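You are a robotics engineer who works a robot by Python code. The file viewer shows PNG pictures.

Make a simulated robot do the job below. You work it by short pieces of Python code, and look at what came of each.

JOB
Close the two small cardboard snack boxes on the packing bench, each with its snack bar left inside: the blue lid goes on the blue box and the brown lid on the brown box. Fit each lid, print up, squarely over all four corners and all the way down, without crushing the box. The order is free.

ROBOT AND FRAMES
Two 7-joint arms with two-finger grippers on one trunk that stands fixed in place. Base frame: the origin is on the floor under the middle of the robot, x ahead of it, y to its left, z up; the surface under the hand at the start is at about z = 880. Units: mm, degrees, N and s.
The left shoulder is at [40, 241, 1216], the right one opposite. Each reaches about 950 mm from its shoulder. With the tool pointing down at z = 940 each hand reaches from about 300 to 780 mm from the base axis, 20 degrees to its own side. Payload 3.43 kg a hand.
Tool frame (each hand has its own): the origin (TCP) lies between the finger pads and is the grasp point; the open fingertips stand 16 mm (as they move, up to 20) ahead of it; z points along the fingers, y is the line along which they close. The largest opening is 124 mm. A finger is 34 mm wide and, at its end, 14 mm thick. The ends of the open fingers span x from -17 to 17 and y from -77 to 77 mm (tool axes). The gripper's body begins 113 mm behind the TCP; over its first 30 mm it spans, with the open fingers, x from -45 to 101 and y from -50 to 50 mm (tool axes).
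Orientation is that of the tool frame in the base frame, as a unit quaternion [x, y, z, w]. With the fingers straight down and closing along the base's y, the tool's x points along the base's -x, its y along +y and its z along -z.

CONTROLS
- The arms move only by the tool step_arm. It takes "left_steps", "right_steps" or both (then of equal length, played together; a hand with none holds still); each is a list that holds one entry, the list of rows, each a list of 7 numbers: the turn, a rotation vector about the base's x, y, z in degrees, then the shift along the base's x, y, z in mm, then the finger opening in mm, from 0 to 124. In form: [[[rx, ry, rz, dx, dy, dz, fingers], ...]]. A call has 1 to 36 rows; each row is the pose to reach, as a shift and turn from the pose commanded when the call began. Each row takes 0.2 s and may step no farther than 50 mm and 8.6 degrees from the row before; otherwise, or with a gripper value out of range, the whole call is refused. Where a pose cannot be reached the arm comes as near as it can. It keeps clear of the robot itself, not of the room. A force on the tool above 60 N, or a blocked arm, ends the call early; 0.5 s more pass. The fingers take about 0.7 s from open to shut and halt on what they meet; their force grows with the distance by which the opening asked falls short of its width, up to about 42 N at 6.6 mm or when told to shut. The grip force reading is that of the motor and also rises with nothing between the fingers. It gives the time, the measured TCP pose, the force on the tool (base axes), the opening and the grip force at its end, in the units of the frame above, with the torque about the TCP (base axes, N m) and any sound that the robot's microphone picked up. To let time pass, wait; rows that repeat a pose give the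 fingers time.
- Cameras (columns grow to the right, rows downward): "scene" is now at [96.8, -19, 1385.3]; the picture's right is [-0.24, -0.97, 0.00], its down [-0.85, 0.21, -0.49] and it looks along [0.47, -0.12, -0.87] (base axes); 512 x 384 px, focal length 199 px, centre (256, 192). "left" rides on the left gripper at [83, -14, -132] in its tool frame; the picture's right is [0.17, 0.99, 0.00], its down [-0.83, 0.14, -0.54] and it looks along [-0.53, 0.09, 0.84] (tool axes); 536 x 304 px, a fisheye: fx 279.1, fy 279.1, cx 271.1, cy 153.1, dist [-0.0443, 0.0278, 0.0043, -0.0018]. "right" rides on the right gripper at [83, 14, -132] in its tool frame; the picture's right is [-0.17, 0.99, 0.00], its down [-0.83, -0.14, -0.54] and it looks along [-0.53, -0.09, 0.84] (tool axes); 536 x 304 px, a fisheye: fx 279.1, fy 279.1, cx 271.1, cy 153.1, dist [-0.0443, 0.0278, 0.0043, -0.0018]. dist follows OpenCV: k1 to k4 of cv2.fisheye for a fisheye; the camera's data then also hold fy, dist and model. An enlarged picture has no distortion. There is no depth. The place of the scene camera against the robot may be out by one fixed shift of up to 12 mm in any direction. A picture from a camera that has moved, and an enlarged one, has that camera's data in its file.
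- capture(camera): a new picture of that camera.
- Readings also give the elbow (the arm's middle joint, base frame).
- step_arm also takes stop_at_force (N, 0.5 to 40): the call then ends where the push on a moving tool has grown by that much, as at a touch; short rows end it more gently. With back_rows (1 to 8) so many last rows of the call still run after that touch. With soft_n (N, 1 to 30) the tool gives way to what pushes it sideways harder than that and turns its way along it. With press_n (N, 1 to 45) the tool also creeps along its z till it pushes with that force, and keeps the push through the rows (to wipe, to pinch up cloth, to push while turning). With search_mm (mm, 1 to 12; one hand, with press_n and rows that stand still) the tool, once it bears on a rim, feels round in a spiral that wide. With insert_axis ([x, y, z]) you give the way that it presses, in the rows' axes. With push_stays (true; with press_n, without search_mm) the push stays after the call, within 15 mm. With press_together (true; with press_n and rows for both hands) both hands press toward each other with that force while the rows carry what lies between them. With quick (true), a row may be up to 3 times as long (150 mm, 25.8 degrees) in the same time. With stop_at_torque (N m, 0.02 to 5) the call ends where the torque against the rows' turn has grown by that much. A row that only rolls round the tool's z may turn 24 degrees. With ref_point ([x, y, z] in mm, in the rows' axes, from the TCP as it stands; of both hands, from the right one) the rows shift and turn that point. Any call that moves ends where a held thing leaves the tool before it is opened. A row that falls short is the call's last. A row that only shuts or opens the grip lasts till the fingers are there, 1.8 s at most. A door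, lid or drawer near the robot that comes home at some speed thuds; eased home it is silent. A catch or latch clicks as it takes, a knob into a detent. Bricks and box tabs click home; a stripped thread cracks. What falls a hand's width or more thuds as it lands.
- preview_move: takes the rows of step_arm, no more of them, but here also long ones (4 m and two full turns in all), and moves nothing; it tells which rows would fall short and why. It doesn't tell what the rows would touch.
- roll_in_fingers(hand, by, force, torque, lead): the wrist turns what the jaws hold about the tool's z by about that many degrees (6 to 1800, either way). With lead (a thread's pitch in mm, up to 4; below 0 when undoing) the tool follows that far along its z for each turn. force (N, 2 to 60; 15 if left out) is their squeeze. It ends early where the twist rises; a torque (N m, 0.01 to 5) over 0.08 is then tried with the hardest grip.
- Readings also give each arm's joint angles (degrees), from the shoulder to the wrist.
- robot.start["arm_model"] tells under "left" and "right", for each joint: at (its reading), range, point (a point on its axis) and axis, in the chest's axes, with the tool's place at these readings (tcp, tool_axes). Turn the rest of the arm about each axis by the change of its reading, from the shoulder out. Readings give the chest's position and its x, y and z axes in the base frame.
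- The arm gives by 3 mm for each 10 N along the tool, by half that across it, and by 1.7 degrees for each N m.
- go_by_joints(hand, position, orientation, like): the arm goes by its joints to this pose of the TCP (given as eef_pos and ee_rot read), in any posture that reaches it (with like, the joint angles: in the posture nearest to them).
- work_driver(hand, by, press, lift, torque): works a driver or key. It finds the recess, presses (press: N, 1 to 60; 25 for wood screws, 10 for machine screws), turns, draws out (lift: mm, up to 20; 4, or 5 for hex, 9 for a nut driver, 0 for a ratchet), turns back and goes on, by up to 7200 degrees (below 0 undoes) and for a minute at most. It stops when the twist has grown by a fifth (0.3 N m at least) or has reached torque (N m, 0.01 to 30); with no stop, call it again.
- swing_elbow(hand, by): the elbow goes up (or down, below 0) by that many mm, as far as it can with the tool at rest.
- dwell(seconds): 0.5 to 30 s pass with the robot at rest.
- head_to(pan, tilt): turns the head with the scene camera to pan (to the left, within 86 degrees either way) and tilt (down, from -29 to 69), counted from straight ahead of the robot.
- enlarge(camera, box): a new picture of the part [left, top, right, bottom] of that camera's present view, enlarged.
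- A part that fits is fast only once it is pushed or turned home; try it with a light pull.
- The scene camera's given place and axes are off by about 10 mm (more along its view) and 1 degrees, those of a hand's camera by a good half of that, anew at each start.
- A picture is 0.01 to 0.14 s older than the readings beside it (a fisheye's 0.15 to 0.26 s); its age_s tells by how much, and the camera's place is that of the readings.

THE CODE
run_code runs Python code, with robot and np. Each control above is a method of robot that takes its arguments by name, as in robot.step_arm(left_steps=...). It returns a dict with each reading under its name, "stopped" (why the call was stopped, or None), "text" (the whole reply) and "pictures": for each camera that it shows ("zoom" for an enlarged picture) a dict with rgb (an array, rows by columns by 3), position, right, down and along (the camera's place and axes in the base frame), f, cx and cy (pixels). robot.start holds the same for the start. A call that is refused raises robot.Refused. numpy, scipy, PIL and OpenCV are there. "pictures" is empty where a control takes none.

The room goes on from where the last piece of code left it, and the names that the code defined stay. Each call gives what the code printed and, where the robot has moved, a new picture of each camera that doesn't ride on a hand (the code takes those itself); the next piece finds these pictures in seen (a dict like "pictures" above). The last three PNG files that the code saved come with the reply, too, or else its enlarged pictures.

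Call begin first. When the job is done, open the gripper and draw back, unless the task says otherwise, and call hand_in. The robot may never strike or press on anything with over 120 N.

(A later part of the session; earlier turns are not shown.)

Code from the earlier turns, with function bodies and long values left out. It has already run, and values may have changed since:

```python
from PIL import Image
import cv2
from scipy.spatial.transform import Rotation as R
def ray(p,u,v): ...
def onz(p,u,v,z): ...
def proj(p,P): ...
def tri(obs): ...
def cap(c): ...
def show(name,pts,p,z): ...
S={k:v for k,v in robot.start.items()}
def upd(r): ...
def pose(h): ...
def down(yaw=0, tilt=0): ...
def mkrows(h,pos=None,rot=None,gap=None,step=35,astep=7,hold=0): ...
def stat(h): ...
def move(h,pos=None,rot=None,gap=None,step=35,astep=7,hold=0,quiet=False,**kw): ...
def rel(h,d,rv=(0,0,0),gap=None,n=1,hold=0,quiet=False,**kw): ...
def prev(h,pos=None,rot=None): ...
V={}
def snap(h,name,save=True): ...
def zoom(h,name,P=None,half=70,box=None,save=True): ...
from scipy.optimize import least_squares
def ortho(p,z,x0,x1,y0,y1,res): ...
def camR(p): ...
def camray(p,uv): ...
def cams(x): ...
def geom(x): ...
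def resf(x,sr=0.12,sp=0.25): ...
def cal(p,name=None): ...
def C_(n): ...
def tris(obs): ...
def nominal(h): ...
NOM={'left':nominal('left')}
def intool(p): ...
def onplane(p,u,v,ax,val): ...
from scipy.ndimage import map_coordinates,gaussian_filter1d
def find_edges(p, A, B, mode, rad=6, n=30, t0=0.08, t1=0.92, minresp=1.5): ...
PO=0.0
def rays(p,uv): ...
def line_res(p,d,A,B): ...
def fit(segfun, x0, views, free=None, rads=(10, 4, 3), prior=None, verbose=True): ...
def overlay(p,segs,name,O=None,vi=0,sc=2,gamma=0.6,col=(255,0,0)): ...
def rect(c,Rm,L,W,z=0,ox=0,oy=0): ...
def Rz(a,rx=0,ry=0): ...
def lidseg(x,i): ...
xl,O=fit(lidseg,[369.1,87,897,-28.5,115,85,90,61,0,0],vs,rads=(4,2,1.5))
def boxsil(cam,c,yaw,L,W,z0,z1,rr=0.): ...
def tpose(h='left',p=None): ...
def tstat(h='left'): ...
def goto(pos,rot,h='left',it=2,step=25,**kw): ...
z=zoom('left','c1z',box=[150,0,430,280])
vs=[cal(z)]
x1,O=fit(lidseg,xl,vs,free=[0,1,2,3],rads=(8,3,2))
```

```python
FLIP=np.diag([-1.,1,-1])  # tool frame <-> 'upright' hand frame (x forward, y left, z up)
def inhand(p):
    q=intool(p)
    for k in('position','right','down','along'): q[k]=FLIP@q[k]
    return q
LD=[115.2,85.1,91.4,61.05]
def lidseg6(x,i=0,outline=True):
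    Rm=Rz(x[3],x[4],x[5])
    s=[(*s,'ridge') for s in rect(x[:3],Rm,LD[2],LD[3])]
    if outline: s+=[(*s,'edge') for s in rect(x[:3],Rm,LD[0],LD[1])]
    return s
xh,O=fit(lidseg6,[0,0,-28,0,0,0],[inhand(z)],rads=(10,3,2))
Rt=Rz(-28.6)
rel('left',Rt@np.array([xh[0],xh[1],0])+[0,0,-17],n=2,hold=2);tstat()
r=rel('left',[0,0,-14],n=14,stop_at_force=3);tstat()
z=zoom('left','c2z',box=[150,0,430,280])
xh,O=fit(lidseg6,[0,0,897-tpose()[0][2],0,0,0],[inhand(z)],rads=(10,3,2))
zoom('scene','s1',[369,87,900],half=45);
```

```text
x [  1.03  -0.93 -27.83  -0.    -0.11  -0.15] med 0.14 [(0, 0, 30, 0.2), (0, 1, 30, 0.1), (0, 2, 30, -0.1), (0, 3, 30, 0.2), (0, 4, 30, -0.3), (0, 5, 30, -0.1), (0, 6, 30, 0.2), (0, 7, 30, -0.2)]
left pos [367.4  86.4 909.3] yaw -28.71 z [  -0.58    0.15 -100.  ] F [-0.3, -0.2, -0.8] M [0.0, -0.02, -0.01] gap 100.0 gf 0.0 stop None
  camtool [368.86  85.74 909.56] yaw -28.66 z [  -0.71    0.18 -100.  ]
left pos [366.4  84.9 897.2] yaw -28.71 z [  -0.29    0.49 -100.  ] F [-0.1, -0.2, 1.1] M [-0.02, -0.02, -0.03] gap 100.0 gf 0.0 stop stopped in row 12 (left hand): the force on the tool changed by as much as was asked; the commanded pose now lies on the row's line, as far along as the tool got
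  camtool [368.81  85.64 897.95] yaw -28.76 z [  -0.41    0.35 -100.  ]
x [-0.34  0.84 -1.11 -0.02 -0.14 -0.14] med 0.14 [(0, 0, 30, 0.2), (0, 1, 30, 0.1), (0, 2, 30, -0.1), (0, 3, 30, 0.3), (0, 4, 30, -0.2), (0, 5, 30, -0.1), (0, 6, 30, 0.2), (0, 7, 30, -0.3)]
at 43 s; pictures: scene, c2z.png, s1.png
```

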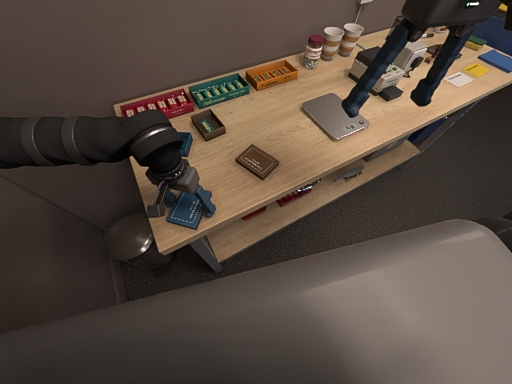

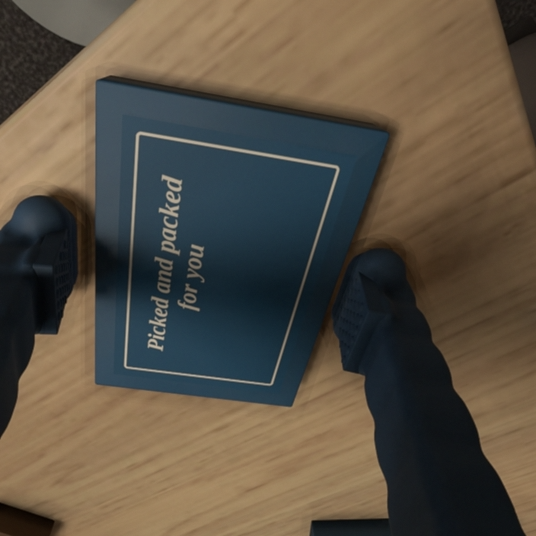

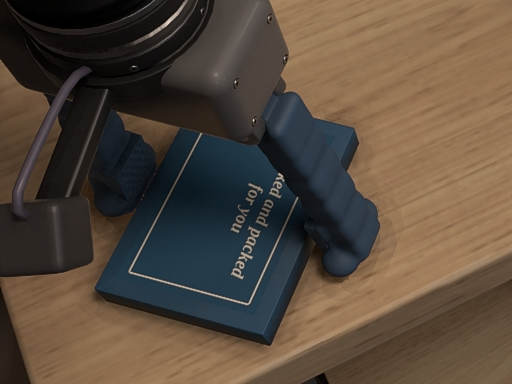

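```python
rel('left',Rt@np.array([0,0.7,0])+[0,0,2.5],hold=1)
rel('left',[0,0,0],gap=90,hold=3)
rel('left',[0,0,0],gap=86.5,hold=3)
rel('left',[0,0,0],gap=83,hold=4)
z=zoom('left','c3z',box=[150,0,430,280])
xh,O=fit(lidseg6,[0,0,-3.6,0,0,0],[inhand(z)],rads=(10,3,2))
zoom('scene','s1',[369,87,900],half=45);
```

```text
left pos [367.9  85.9 899.5] yaw -28.71 z [  -0.34    0.29 -100.  ] F [-1.2, 0.1, 0.7] M [-0.04, -0.01, 0.0] gap 100.0 gf 0.1 stop None
left pos [368.2  86.4 901.3] yaw -28.71 z [  -0.34    0.29 -100.  ] F [0.1, 0.2, 0.3] M [0.02, 0.0, 0.01] gap 89.7 gf 0.0 stop None
left pos [366.6  85.4 900.9] yaw -28.60 z [  -0.78    0.2  -100.  ] F [0.7, 0.5, 0.2] M [-0.02, 0.0, 0.0] gap 86.5 gf 0.0 stop None
left pos [368.4  86.1 900.7] yaw -28.71 z [  -0.58    0.15 -100.  ] F [0.4, 0.4, 1.0] M [-0.01, -0.03, -0.03] gap 85.6 gf 6.4 stop None
x [ 0.1  -0.62 -4.16  0.07 -0.07 -0.2 ] med 0.15 [(0, 0, 30, 0.2), (0, 1, 30, 0.1), (0, 2, 30, -0.0), (0, 3, 30, 0.3), (0, 4, 23, -0.5), (0, 5, 30, -0.0), (0, 6, 26, 0.1), (0, 7, 30, -0.3)]
at 48 s; pictures: scene, c3z.png, s1.png
```

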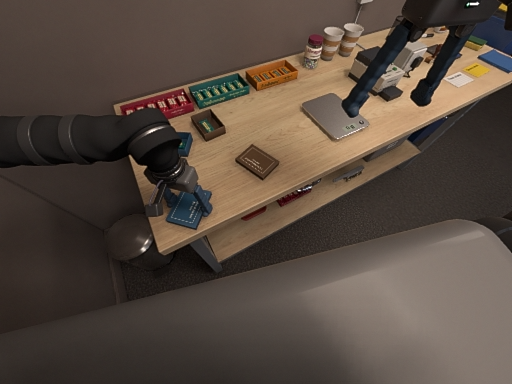

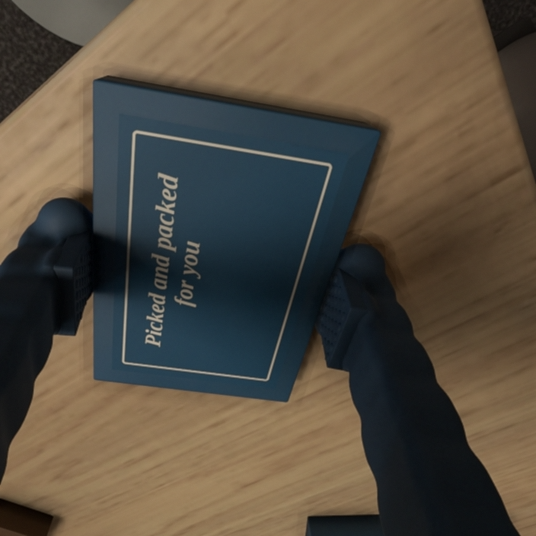

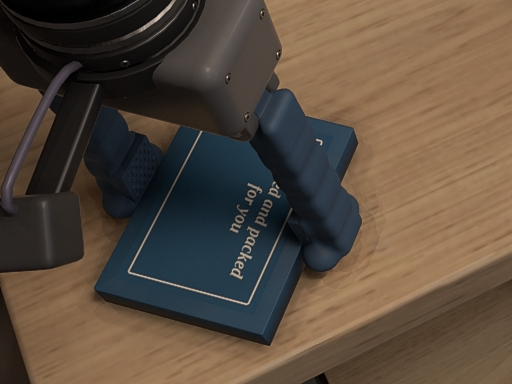

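```python
rel('left',[0,0,15],n=3,hold=1)
rel('left',[0,0,65],n=4,hold=2)
z=zoom('left','c4z',box=[150,0,430,280])
xh,O=fit(lidseg6,xh,[inhand(z)],rads=(10,3,2))
print(prev('left',[611.6,122.4,980],down(73)))
for pos,rot in [([600,-130,1010],down(90,-30)),([520,-100,1000],down(70,-35)),([420,-20,990],down(30,-35))]:
    print(prev('right',pos,rot))
```

```text
left pos [367.2  85.9 915.5] yaw -28.71 z [  -0.58    0.15 -100.  ] F [-0.2, -0.2, 0.9] M [0.0, -0.01, 0.0] gap 85.6 gf 7.1 stop None
left pos [367.   85.5 982.5] yaw -28.71 z [  -0.58    0.15 -100.  ] F [1.2, 0.2, 0.0] M [0.04, -0.01, -0.05] gap 85.6 gf 7.5 stop None
x [ 0.04 -0.61 -4.05  0.05 -0.05 -0.11] med 0.12 [(0, 0, 30, 0.1), (0, 1, 30, 0.0), (0, 2, 30, -0.1), (0, 3, 30, 0.3), (0, 4, 29, -0.2), (0, 5, 30, -0.0), (0, 6, 23, 0.1), (0, 7, 30, -0.3)]
every row is in reach
right hand would fall short: row 2, 3, 4, 5, 6, 7, 8, 9, 10, 11, 12, 13, 14 (row 2: joint 7 at its end (1 is at the shoulder); short by 14.0 mm and 4.0 degrees; another posture of the arm reaches the last pose)
right hand would fall short: row 6, 7, 8, 9, 10, 11, 12 (row 6: joint 7 at its end (1 is at the shoulder); short by 24.0 mm and 6.0 degrees; another posture of the arm reaches the last pose)
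every row is in reach
at 50 s; pictures: scene, c4z.png
```

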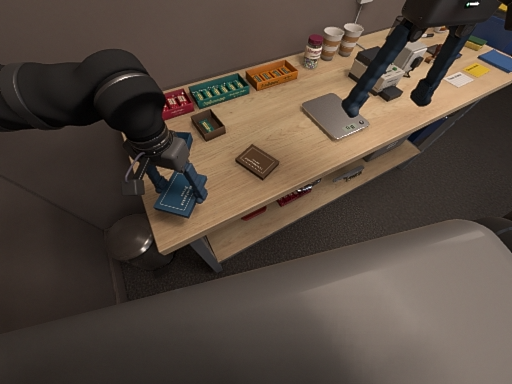

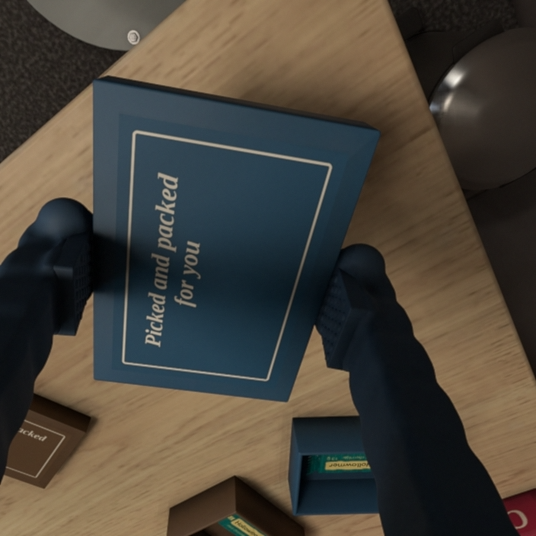

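```python
move('left',[560,115,985],down(73),step=25,astep=6,hold=1)
goto([611.0,122.6,965],down(73),it=1)
z=zoom('left','d0z',box=[150,0,430,280])
xh,O=fit(lidseg6,xh,[inhand(z)],rads=(10,3,2))
z2=zoom('left','d0y',box=[190,0,370,110])
zoom('scene','s1',[611,122,920],half=40);
```

```text
left pos [561.4 115.5 982.5] yaw 73.01 z [   0.16    0.12 -100.  ] F [0.2, -1.1, 0.6] M [-0.01, 0.03, 0.01] gap 85.6 gf 7.5 stop None
left pos [607.5 121.4 965. ] yaw 72.91 z [   0.16    0.12 -100.  ] F [0.5, 0.2, 0.0] M [0.0, -0.02, -0.03] gap 85.6 gf 7.1 stop None
  camtool [608.22 121.22 965.49] yaw 72.86 z [   0.27   -0.02 -100.  ]
x [ 0.05 -0.6  -4.12  0.01 -0.16 -0.16] med 0.16 [(0, 0, 30, 0.2), (0, 1, 30, -0.1), (0, 2, 30, -0.0), (0, 3, 30, 0.3), (0, 4, 29, -0.3), (0, 5, 30, 0.1), (0, 6, 26, 0.1), (0, 7, 30, -0.3)]
at 55 s; pictures: scene, d0z.png, d0y.png, s1.png
```

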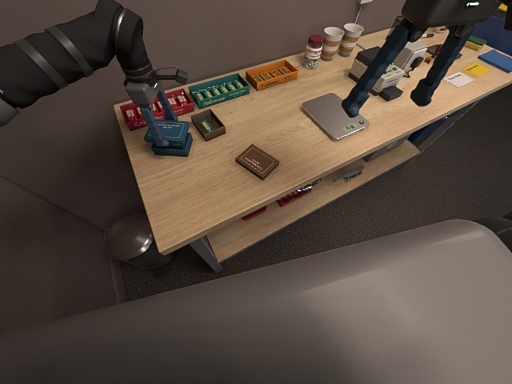

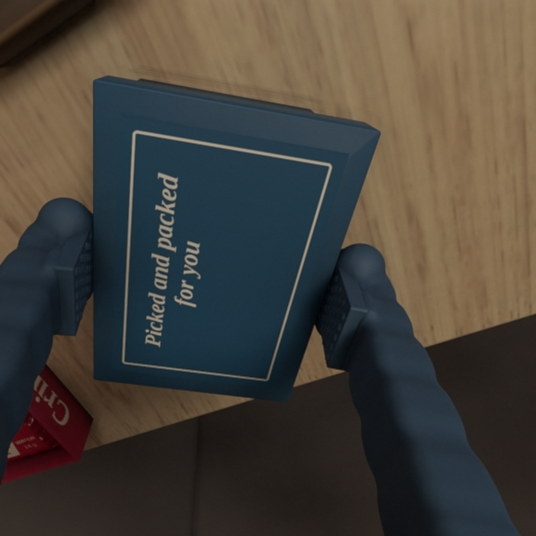

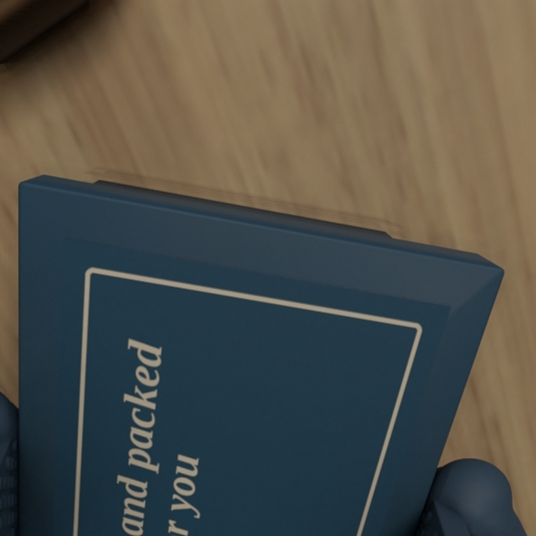

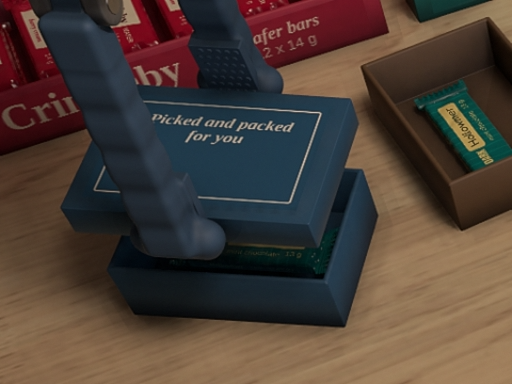

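```python
q=inhand(z2)
a=onz(q,100,180,881-965.3);b=onz(q,387,231,881-965.3);print(a,b,np.linalg.norm(a-b),(a+b)/2)
for pos,rot in [([450,-10,985],down(30,-35)),([470,0,975],down(35,-35)),([440,40,980],down(20,-35))]:
    print(prev('right',pos,rot))
move('right',[420,-150,1060],down(15,-20),step=30)
move('right',[450,-10,990],down(30,-35),step=25)
p=snap('right','r0');print(p['position'],p['along'],S['right_elbow'],S['right_joint angles'])
zoom('right','r0z',[611,122,920],half=65);
```

```text
[-51.33 -42.14 -84.3 ] [-51.78  36.95 -84.3 ] 79.09462519656358 [-51.55  -2.6  -84.3 ]
every row is in reach
every row is in reach
every row is in reach
right pos [ 419.8 -148.4 1061.4] yaw 14.90 z [ 33.04   8.5  -94.  ] F [-0.7, -0.6, -0.3] M [-0.02, 0.01, 0.04] gap 124.2 gf 0.1 stop None
right pos [451.4 -10.7 986.1] yaw 30.23 z [ 49.76  28.69 -81.86] F [-0.1, 0.0, -0.2] M [-0.02, -0.01, -0.02] gap 124.2 gf 0.0 stop None
[ 319.6  -71.4 1046.8] [ 0.84  0.39 -0.38] [366.6, -402.6, 1273.3] [101.6, 30.6, -107.2, 134.1, -149.6, 79.8, -118.9]
at 59 s; pictures: scene, r0.png, r0z.png
```

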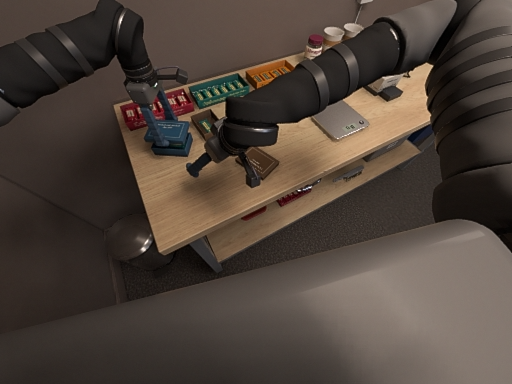

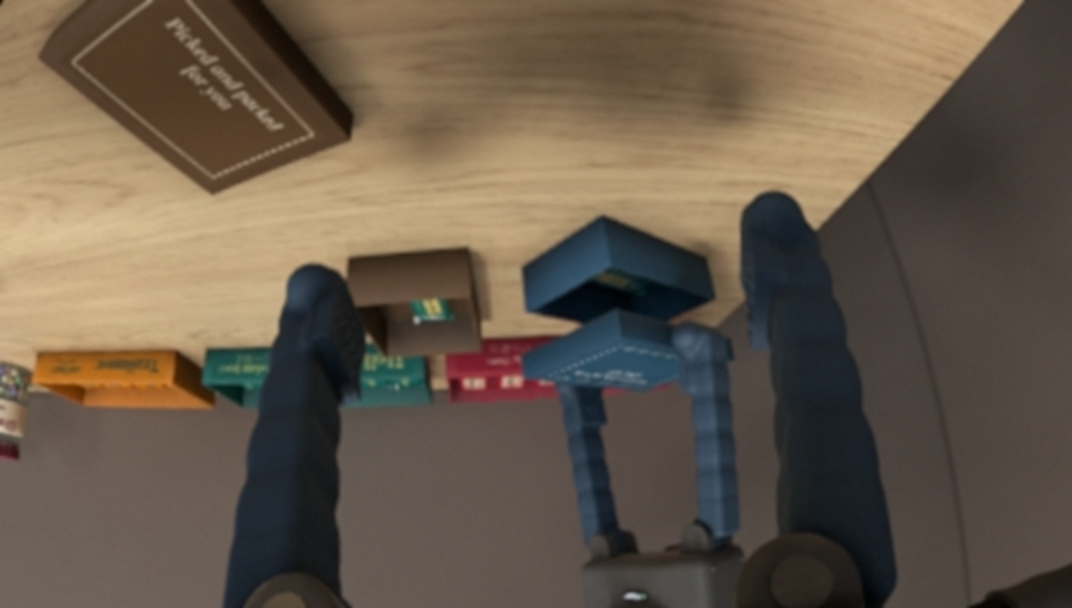

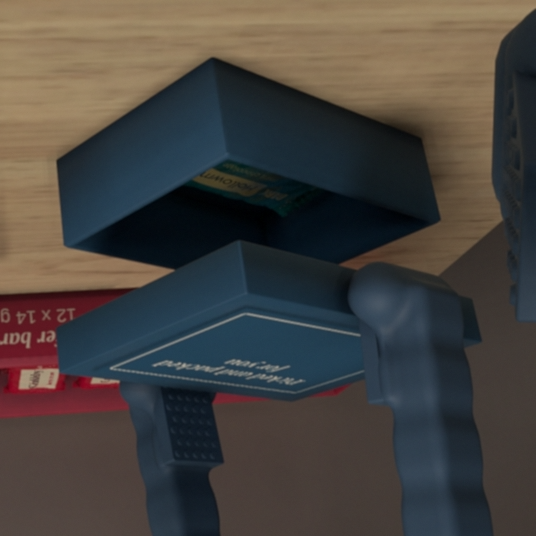

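```python
Rb=Rz(73)
rel('left',Rb@np.array([3.0,-1.7,0])+[0,0,-23],rv=(0,0,0.2),n=4,hold=3);tstat()
z=zoom('left','d1z',box=[150,0,430,280],save=False)
xh,O=fit(lidseg6,xh,[inhand(z)],rads=(10,3,2))
z2=zoom('left','d1y',box=[205,0,345,100],save=False)
def bright(n,sc=2,gamma=0.6,flip=False,crop=None):
    im=V[n]['rgb']
    if crop: im=im[crop[1]:crop[3],crop[0]:crop[2]]
    im=(255*(im/255.)**gamma).astype(np.uint8)
    if flip: im=im[::-1,::-1]
    Image.fromarray(cv2.resize(im,None,fx=sc,fy=sc,interpolation=cv2.INTER_CUBIC)).save(n+'.png')
bright('d1y')
zoom('right','r1z',box=[255,95,367,207],save=False);bright('r1z')
```

```text
left pos [610.6 124.7 942.9] yaw 73.33 z [  -0.24    0.32 -100.  ] F [-0.5, 0.5, 0.8] M [-0.02, -0.01, 0.0] gap 85.6 gf 7.2 stop None
  camtool [612.83 124.42 943.61] yaw 73.24 z [  -0.21    0.31 -100.  ]
x [ 0.05 -0.6  -4.12  0.02 -0.12 -0.16] med 0.16 [(0, 0, 30, 0.2), (0, 1, 30, -0.1), (0, 2, 30, -0.0), (0, 3, 30, 0.3), (0, 4, 29, -0.3), (0, 5, 30, 0.1), (0, 6, 27, 0.1), (0, 7, 30, -0.3)]
at 61 s; pictures: scene, d1y.png, r1z.png
```

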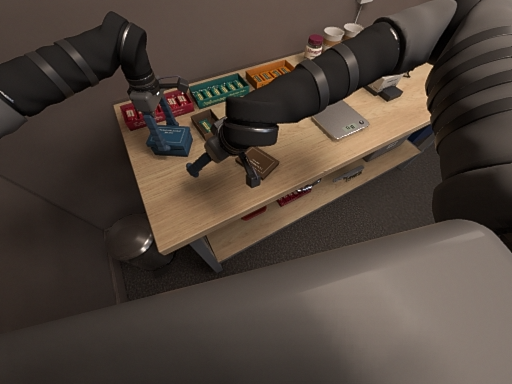

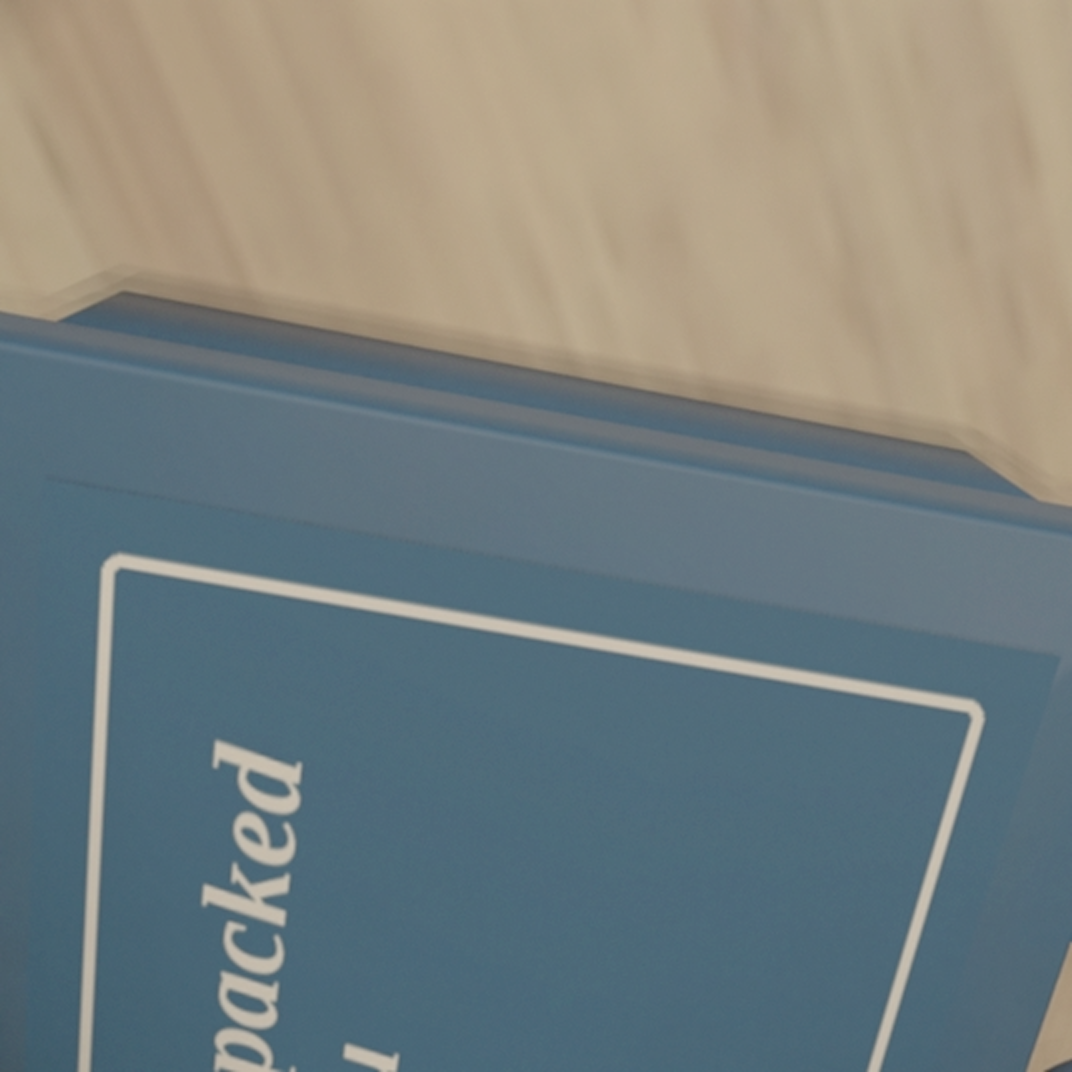

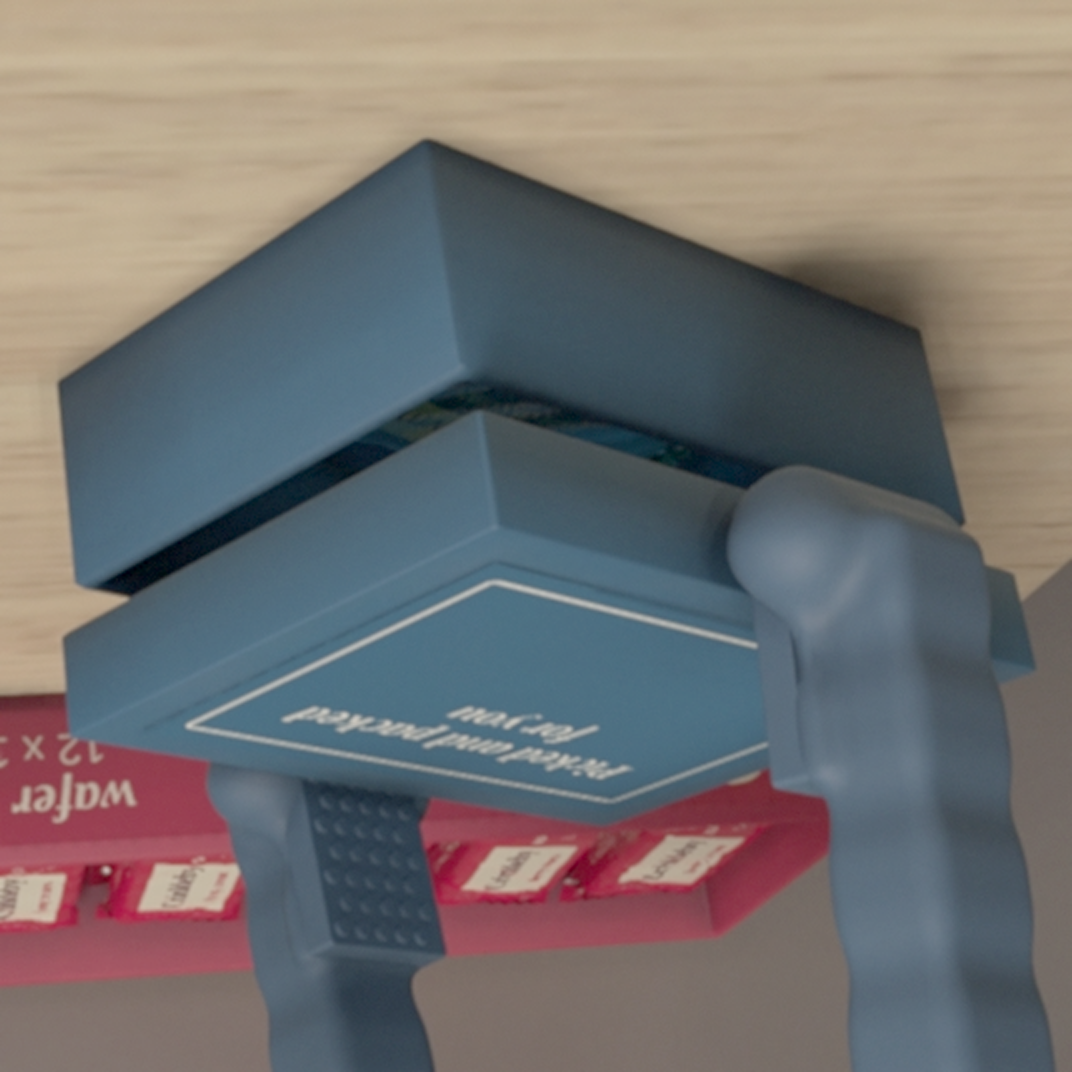

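```python
BD=[109.6,79.6,34.6];LH=16.3
def near_edge(zp,uva,uvb,xh,sc=2):
    q=inhand(zp);T,Rt=tpose('left',zp)
    zt=881-T[2]
    f=lambda u:((u[0]+.5)/sc-.5,(u[1]+.5)/sc-.5)
    a=onz(q,*f(uva),zt);b=onz(q,*f(uvb),zt);d=b-a;w=np.linalg.norm(d);m=(a+b)/2
    yaw=np.degrees(np.arctan2(-d[0],d[1]));c=m+Rz(yaw)@np.array([BD[0]/2,0,0])
    up=FLIP@Rt.as_matrix().T@np.array([0,0,1.]);ctop=c+up*BD[2]
    lb=xh[:3]+Rz(*xh[3:6])@np.array([0,0,-LH])
    print('width %.2f yaw(box-lid) %.2f'%(w,yaw-xh[3]),'box top - lid bottom (hand axes)',ctop-lb,'up',up*100)
    return ctop-lb,yaw-xh[3]
near_edge(V['d1y'],(124,291),(968,451),xh)
# right view
def pert(p,e,piv):
    q=dict(p);M=camR(p);dR=R.from_rotvec(e[:3],degrees=True).as_matrix();M=dR@M
    q['position']=piv+dR@(np.array(p['position'])-piv)+e[3:6];q['right']=M[:,0];q['down']=M[:,1];q['along']=M[:,2];return q
def corners(c,Rm,L,W,z): return {k:np.array(c)+Rm@np.array([a*L/2,b*W/2,z]) for k,(a,b) in {'pp':(1,1),'mp':(-1,1),'mm':(-1,-1),'pm':(1,-1)}.items()}
def sidefit(p,bx,boxb,lidb,lidt,frame={},sc=2,z0=940):
    c=np.array([bx[0],bx[1],881.]);Rb=Rz(bx[2]);f=lambda u:np.array([(u[0]+.5)/sc-.5,(u[1]+.5)/sc-.5])
    def res(y):
        q=pert(p,y[:6],c);r=[]
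        B=corners(c,Rb,BD[0],BD[1],0)
        lc=c+Rb@np.array([y[6],y[7],y[8]-881]);Rl=Rb@Rz(y[9],y[10],y[11])
        for D,K in((B,boxb),(corners(lc,Rl,LD[0],LD[1],-LH),lidb),(corners(lc,Rl,LD[0],LD[1],0),lidt),(corners(lc,Rl,LD[2],LD[3],0),frame)):
            for k,u in K.items(): r+=list((proj(q,D[k])[0]-f(u))/0.6)
        return np.r_[r,y[:3]/0.6,y[3:6]/8,(y[8]-z0)/0.5,y[10:12]/0.3]
    s=least_squares(res,np.r_[np.zeros(8),z0,0,0,0]);sd=np.sqrt(np.diag(np.linalg.inv(s.jac.T@s.jac)))
    print('cam',s.x[:6],'lid-box dx,dy,z,yaw,rx,ry',s.x[6:],'sd',sd[6:]);print(s.fun[:-9]*0.6);return s.x
y=sidefit(V['r1z'],x_blue,{'mp':(428,138),'mm':(58,383),'pp':(919,330)},{'mp':(481,410),'mm':(62,638),'pp':(1013,573)},{'mp':(497,528),'mm':(70,738),'pp':(1036,672)},{'mp':(496,580),'mm':(186,725),'pm':(612,802)},z0=939.3)
```

```text
width 79.44 yaw(box-lid) -0.22 box top - lid bottom (hand axes) [-1.2  -0.16 -7.59] up [  0.23   0.29 100.  ]
cam [ 0.07 -0.15 -0.28 -1.41 -3.27  6.64] lid-box dx,dy,z,yaw,rx,ry [  0.47   0.93 938.76   0.27   0.25  -0.37] sd [0.5  0.44 0.32 0.15 0.17 0.15]
[-0.23 -0.03  0.41 -0.37 -0.17  0.2  -0.61 -1.22  0.09 -1.63 -0.2  -0.73
  0.72  0.7   0.28  1.22  0.34  0.6  -0.63  0.36  0.61  0.77 -0.6   0.14]
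at 61 s; pictures: none, as the robot has not moved
```

```python
rel('left',Rb@np.array([-0.9,-0.4,0])+[0,0,-4],rv=(0,0,-0.25),n=2,hold=3);tstat()
def auto_near(zp,xh,x0=None,show=None):
    q=inhand(zp);T,Rt=tpose('left',zp);zt=881-T[2]
    up=FLIP@Rt.as_matrix().T@np.array([0,0,1.])
    def sf(x,i=0):
        Rm=Rz(x[2]);m=np.array([x[0],x[1],zt])
        a=m+Rm@np.array([-BD[0]/2,-x[3]/2,0]);b=m+Rm@np.array([-BD[0]/2,x[3]/2,0])
        return [(a,b,'edge'),(a,a+up*10,'edge',0.1,0.9),(b,b+up*10,'edge',0.1,0.9)]
    x,O=fit(sf,x0 if x0 is not None else [xh[0],xh[1],0,79.5],[q],rads=(12,5,3),verbose=False)
    ctop=np.array([x[0],x[1],zt])+up*BD[2];lb=xh[:3]+Rz(*xh[3:6])@np.array([0,0,-LH])
    print('width %.2f yaw(box-lid) %.2f'%(x[3],x[2]-xh[3]),'box top - lid bottom',ctop-lb,[len(o[2]) for o in O])
    if show: overlay(q,sf(x),show,O)
    return ctop-lb,x[2]-xh[3]
auto_near(V['d1y'],xh)
z2=zoom('left','d2y',box=[200,0,350,100],save=False)
auto_near(z2,xh,show='o')
zoom('right','r2z',box=[255,95,367,207],save=False);bright('r2z')
```

```text
left pos [609.8 123.4 939.2] yaw 73.33 z [  -0.24    0.32 -100.  ] F [-0.1, 0.1, 0.0] M [-0.01, -0.03, 0.0] gap 85.6 gf 7.9 stop None
  camtool [612.25 122.82 938.57] yaw 73.37 z [  -0.2     0.14 -100.  ]
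width 79.22 yaw(box-lid) -0.25 box top - lid bottom [-1.26 -0.39 -7.59] [30, 30, 30]
width 78.40 yaw(box-lid) -0.25 box top - lid bottom [-0.47 -0.44 -2.55] [30, 30, 30]
at 62 s; pictures: scene, o.png, r2z.png
```

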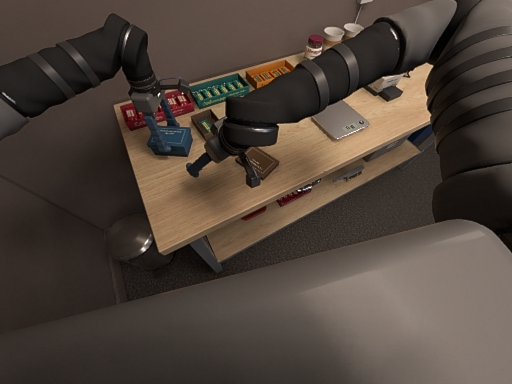

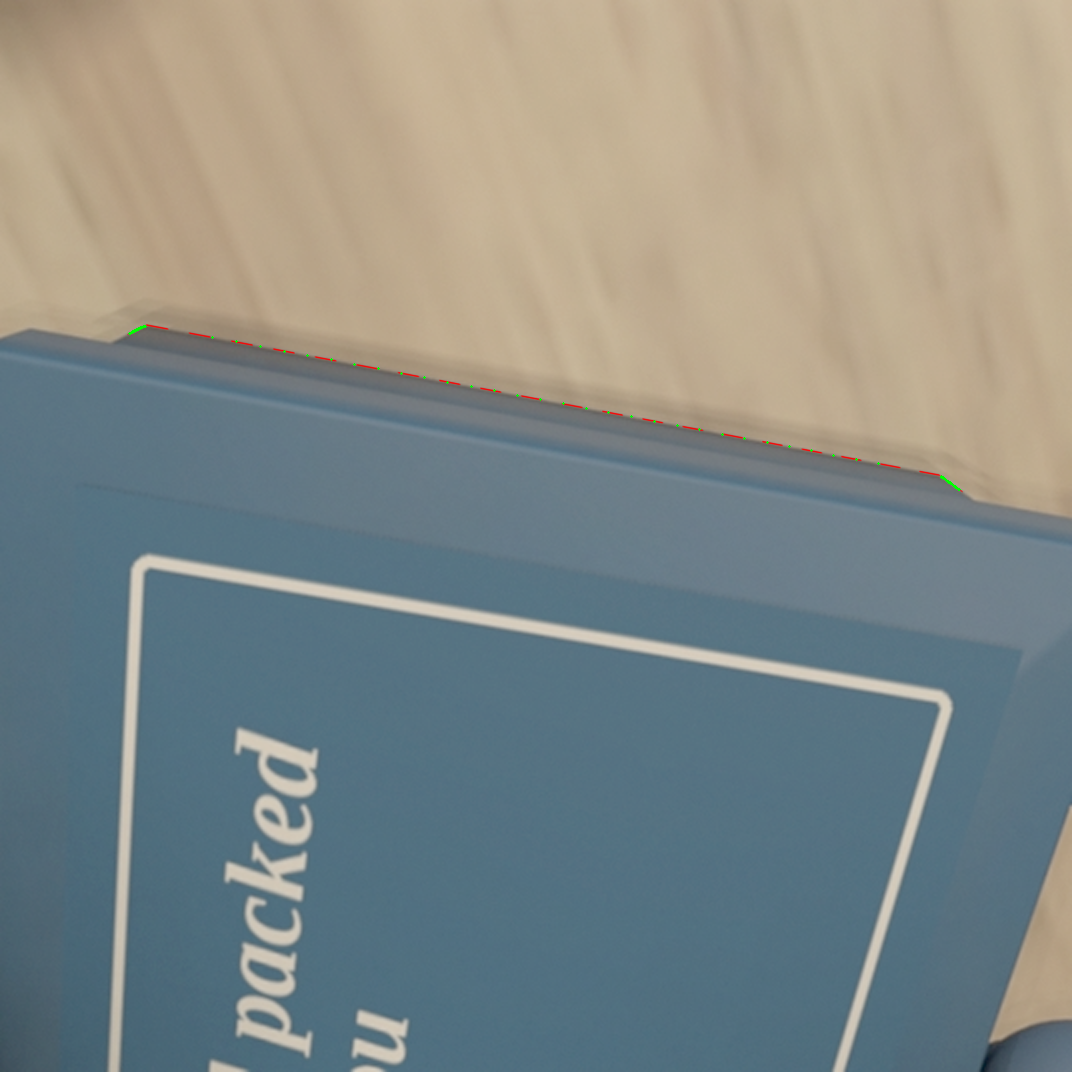

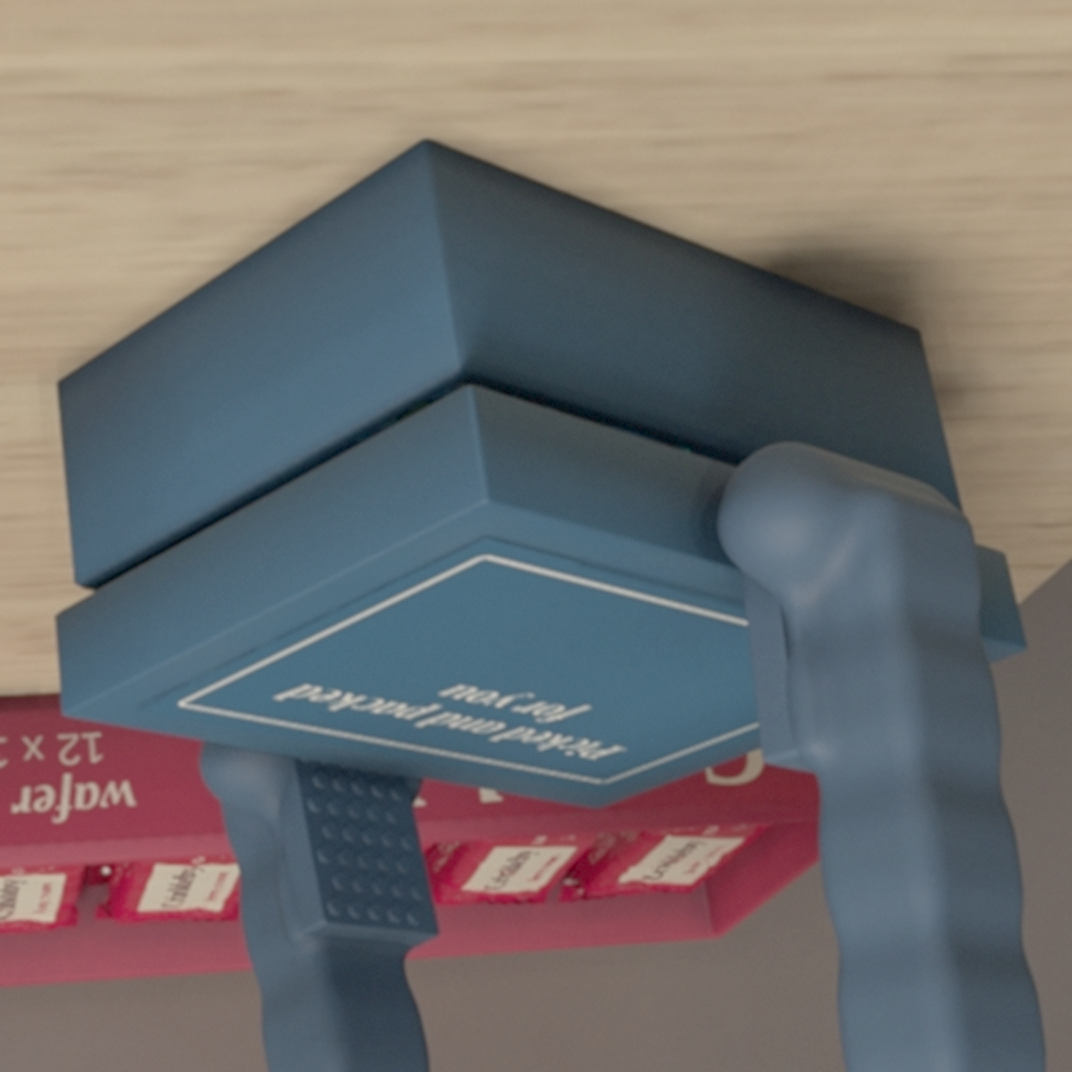

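```python
rel('left',Rb@np.array([-0.3,-0.4,0])+[0,0,-1],rv=(0,0,-0.2),n=1,hold=2);tstat()
z2=zoom('left','d3y',box=[200,0,350,100],save=False);auto_near(z2,xh)
r=rel('left',[0,0,-9],n=12,hold=1,stop_at_force=3);tstat()
z=zoom('left','d4z',box=[150,0,430,280],save=False)
xh2,O=fit(lidseg6,xh,[inhand(z)],rads=(10,3,2))
zoom('right','r3z',box=[255,95,367,207],save=False);bright('r3z')
zoom('scene','s1',[611,122,910],half=35);
```

```text
left pos [608.4 122.5 938.8] yaw 72.75 z [  -0.4    0.2 -100. ] F [-0.2, 0.6, 0.1] M [-0.02, 0.03, 0.03] gap 85.6 gf 7.4 stop None
  camtool [611.96 121.86 936.35] yaw 72.80 z [  -0.36    0.02 -100.  ]
width 78.35 yaw(box-lid) 0.21 box top - lid bottom [ 0.49  0.37 -0.34] [30, 24, 30]
left pos [612.1 121.7 929.3] yaw 72.75 z [  -0.4    0.2 -100. ] F [-0.6, 0.7, -0.5] M [0.01, -0.04, -0.01] gap 85.6 gf 6.8 stop None
  camtool [613.69 120.78 929.01] yaw 72.90 z [  -0.45    0.1  -100.  ]
x [ 0.05 -0.6  -4.11  0.02 -0.11 -0.16] med 0.17 [(0, 0, 30, 0.2), (0, 1, 30, -0.1), (0, 2, 30, -0.0), (0, 3, 30, 0.3), (0, 4, 29, -0.3), (0, 5, 30, 0.1), (0, 6, 28, 0.1), (0, 7, 30, -0.2)]
at 66 s; pictures: scene, r3z.png, s1.png
```

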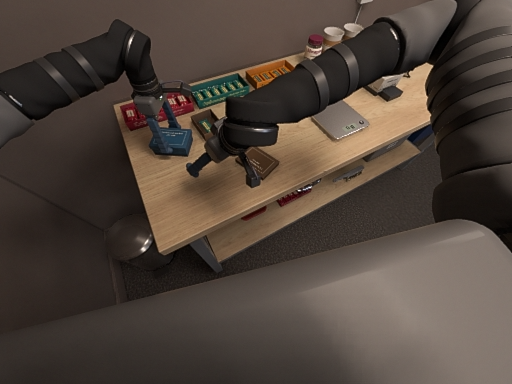

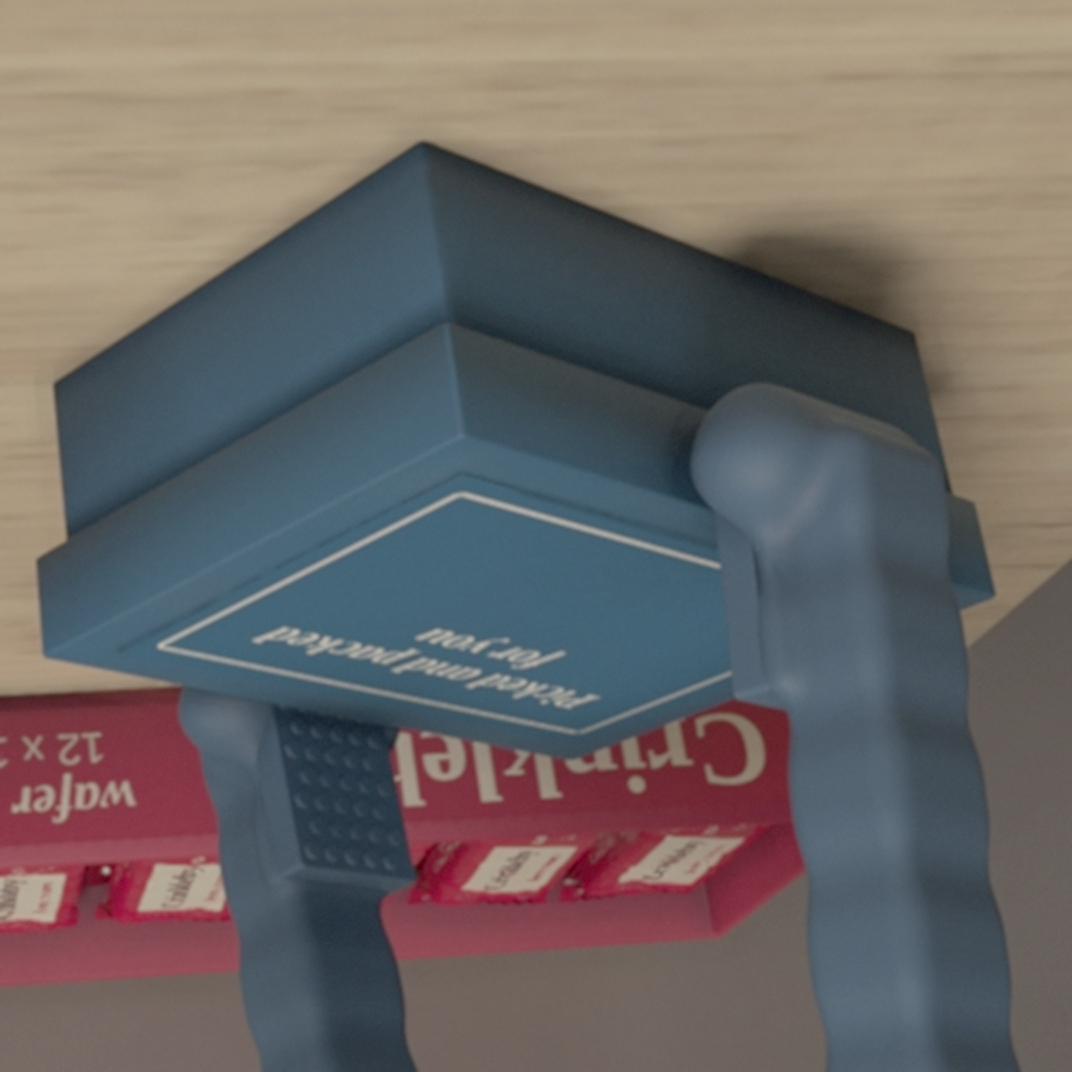

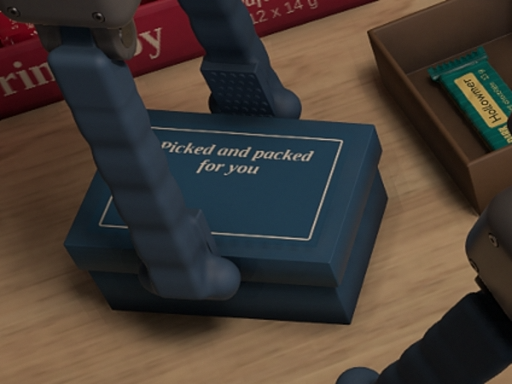

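```python
r=rel('left',[0,0,-11],n=16,hold=1,stop_at_force=4);tstat();print(r['text'][-400:])
z=zoom('left','d5z',box=[150,0,430,280],save=False)
xh2,O=fit(lidseg6,xh,[inhand(z)],rads=(10,3,2))
zoom('right','r4z',box=[255,95,367,207],save=False);bright('r4z')
zoom('scene','s1',[611,122,910],half=35);
```

```text
left pos [610.9 121.3 921. ] yaw 72.75 z [   0.28   -0.04 -100.  ] F [0.4, 0.3, 1.1] M [-0.03, -0.05, -0.03] gap 85.6 gf 7.2 stop stopped in row 16 (left hand): the force on the tool changed by as much as was asked; the commanded pose now lies on the row's line, as far along as the tool got
  camtool [613.37 121.44 921.87] yaw 72.78 z [   0.15   -0.14 -100.  ]
, -118.9]
right_elbow: [367.6, -401.2, 1273.1]
left joints allow a turn about the tool's z of: [90.0, -280.0]
chest position: [0.0, 0.3, 1215.6]
chest axes: [[1.0, 0.0, 0.0], [0.0, 1.0, 0.0], [0.0, 0.0, 1.0]]
head pan, tilt: [-13.9, 60.7]
stopped in row 16 (left hand): the force on the tool changed by as much as was asked; the commanded pose now lies on the row's line, as far along as the tool got
x [ 0.08 -0.61 -4.06  0.02 -0.11  0.14] med 0.17 [(0, 0, 30, 0.2), (0, 1, 30, -0.1), (0, 2, 30, -0.0), (0, 3, 30, 0.3), (0, 4, 27, -0.3), (0, 5, 30, 0.1), (0, 6, 29, 0.1), (0, 7, 30, -0.2)]
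at 69 s; pictures: scene, r4z.png, s1.png
```

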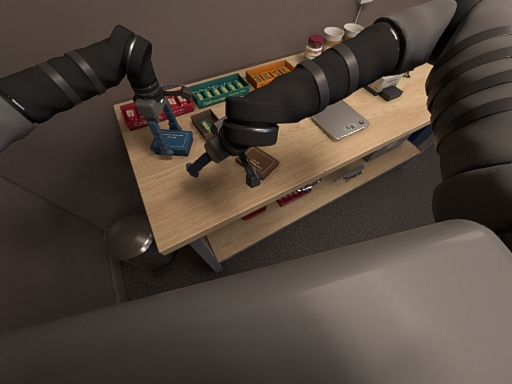

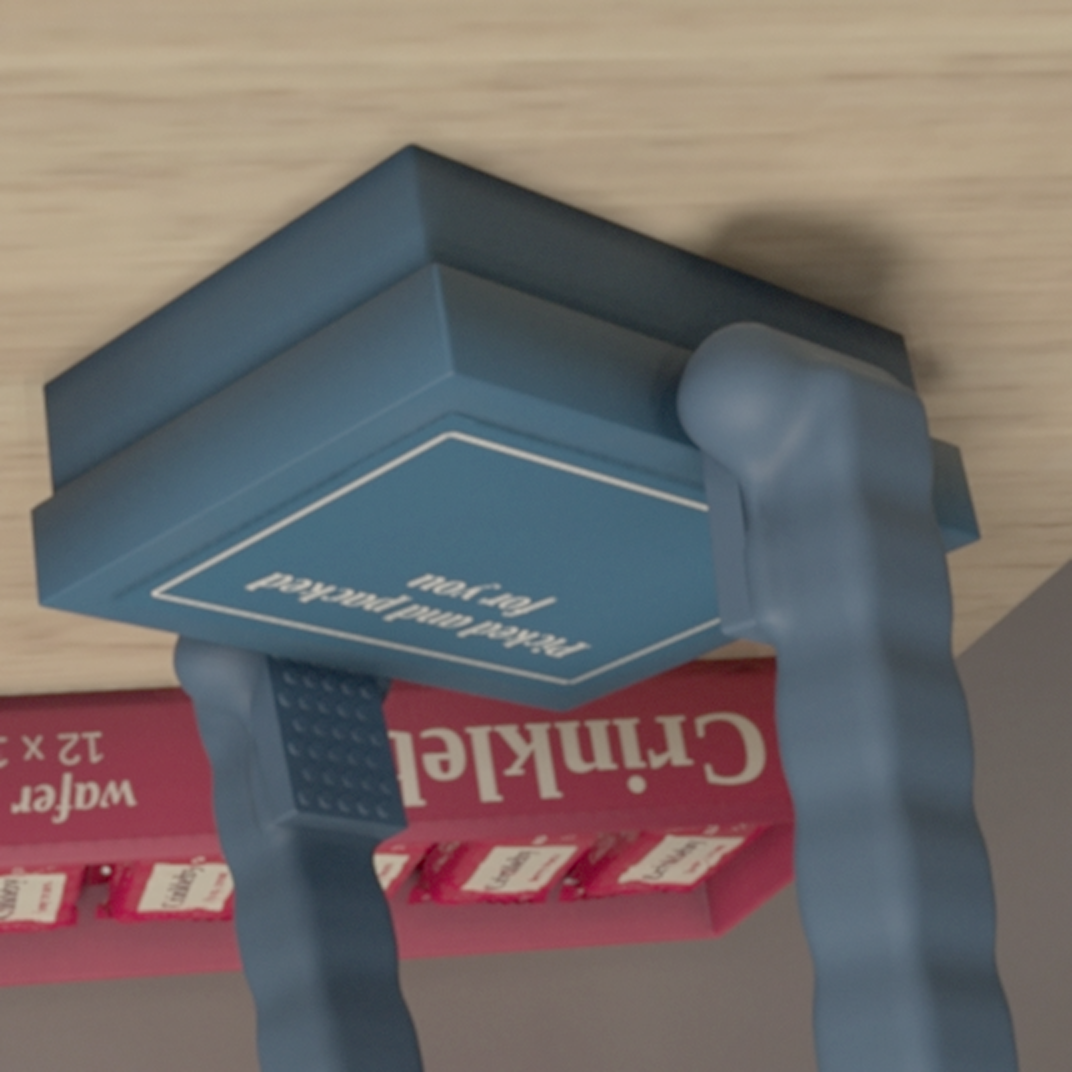

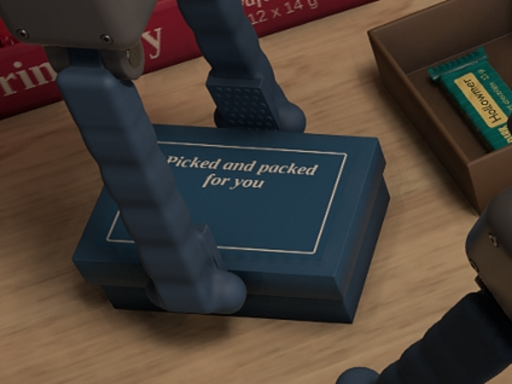

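```python
r=rel('left',[0,0,0],n=1,hold=10,press_n=6);tstat();print(r['text'][-500:])
z=zoom('left','d6z',box=[150,0,430,280],save=False)
xh2,O=fit(lidseg6,xh,[inhand(z)],rads=(10,3,2))
zoom('right','r5z',box=[255,95,367,207],save=False);bright('r5z')
y=sidefit(V['r4z'],x_blue+np.r_[1.5,-1,-0.2,0,0,0,0,0],{'mp':(412,144),'mm':(44,386),'pp':(903,335)},{'mp':(436,263),'mm':(31,511),'pp':(960,448)},{'mp':(452,376),'mm':(39,604),'pp':(981,540)},{'mp':(451,433),'mm':(153,595),'pm':(570,684)},z0=917.3)
```

```text
left pos [610.8 121.2 920.6] yaw 72.75 z [   0.28   -0.04 -100.  ] F [0.9, -0.4, 5.5] M [0.0, 0.01, 0.0] gap 85.6 gf 7.1 stop None
  camtool [613.23 121.29 921.46] yaw 72.78 z [   0.28   -0.18 -100.  ]
ht_ee_rot: [-0.249, 0.92, 0.078, 0.291]
right_ft_force: [1.0, 0.9, -0.5]
right_mean force: [-0.04, -0.08, 0.06]
right_moment: [0.03, 0.0, 0.02]
right_finger_gap: 124.2
right_gripper_force: 0.0
right_joint angles: [101.6, 30.6, -107.2, 134.1, -149.6, 79.8, -118.9]
right_elbow: [367.6, -401.2, 1273.1]
left joints allow a turn about the tool's z of: [90.0, -280.0]
chest position: [-0.2, 0.3, 1215.6]
chest axes: [[1.0, 0.0, 0.0001], [0.0, 1.0, 0.0], [-0.0001, 0.0, 1.0]]
head pan, tilt: [-13.9, 60.7]
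x [ 0.08 -0.63 -4.05  0.02 -0.13  0.14] med 0.17 [(0, 0, 30, 0.2), (0, 1, 30, -0.1), (0, 2, 30, -0.0), (0, 3, 30, 0.3), (0, 4, 28, -0.3), (0, 5, 30, 0.1), (0, 6, 28, 0.1), (0, 7, 30, -0.2)]
cam [ 0.13 -0.23 -0.26 -1.42 -2.4   6.46] lid-box dx,dy,z,yaw,rx,ry [  0.16   0.36 917.17   0.11  -0.01  -0.11] sd [0.5  0.43 0.32 0.15 0.17 0.15]
[-0.03 -0.15  0.11  0.02 -0.08  0.11 -0.6  -0.89  0.11 -1.82 -0.73 -1.08
  0.45  0.32  0.32  2.25  0.41  1.43 -0.2   0.41  0.29 -0.47 -0.03 -0.12]
at 72 s; pictures: scene, r5z.png
```

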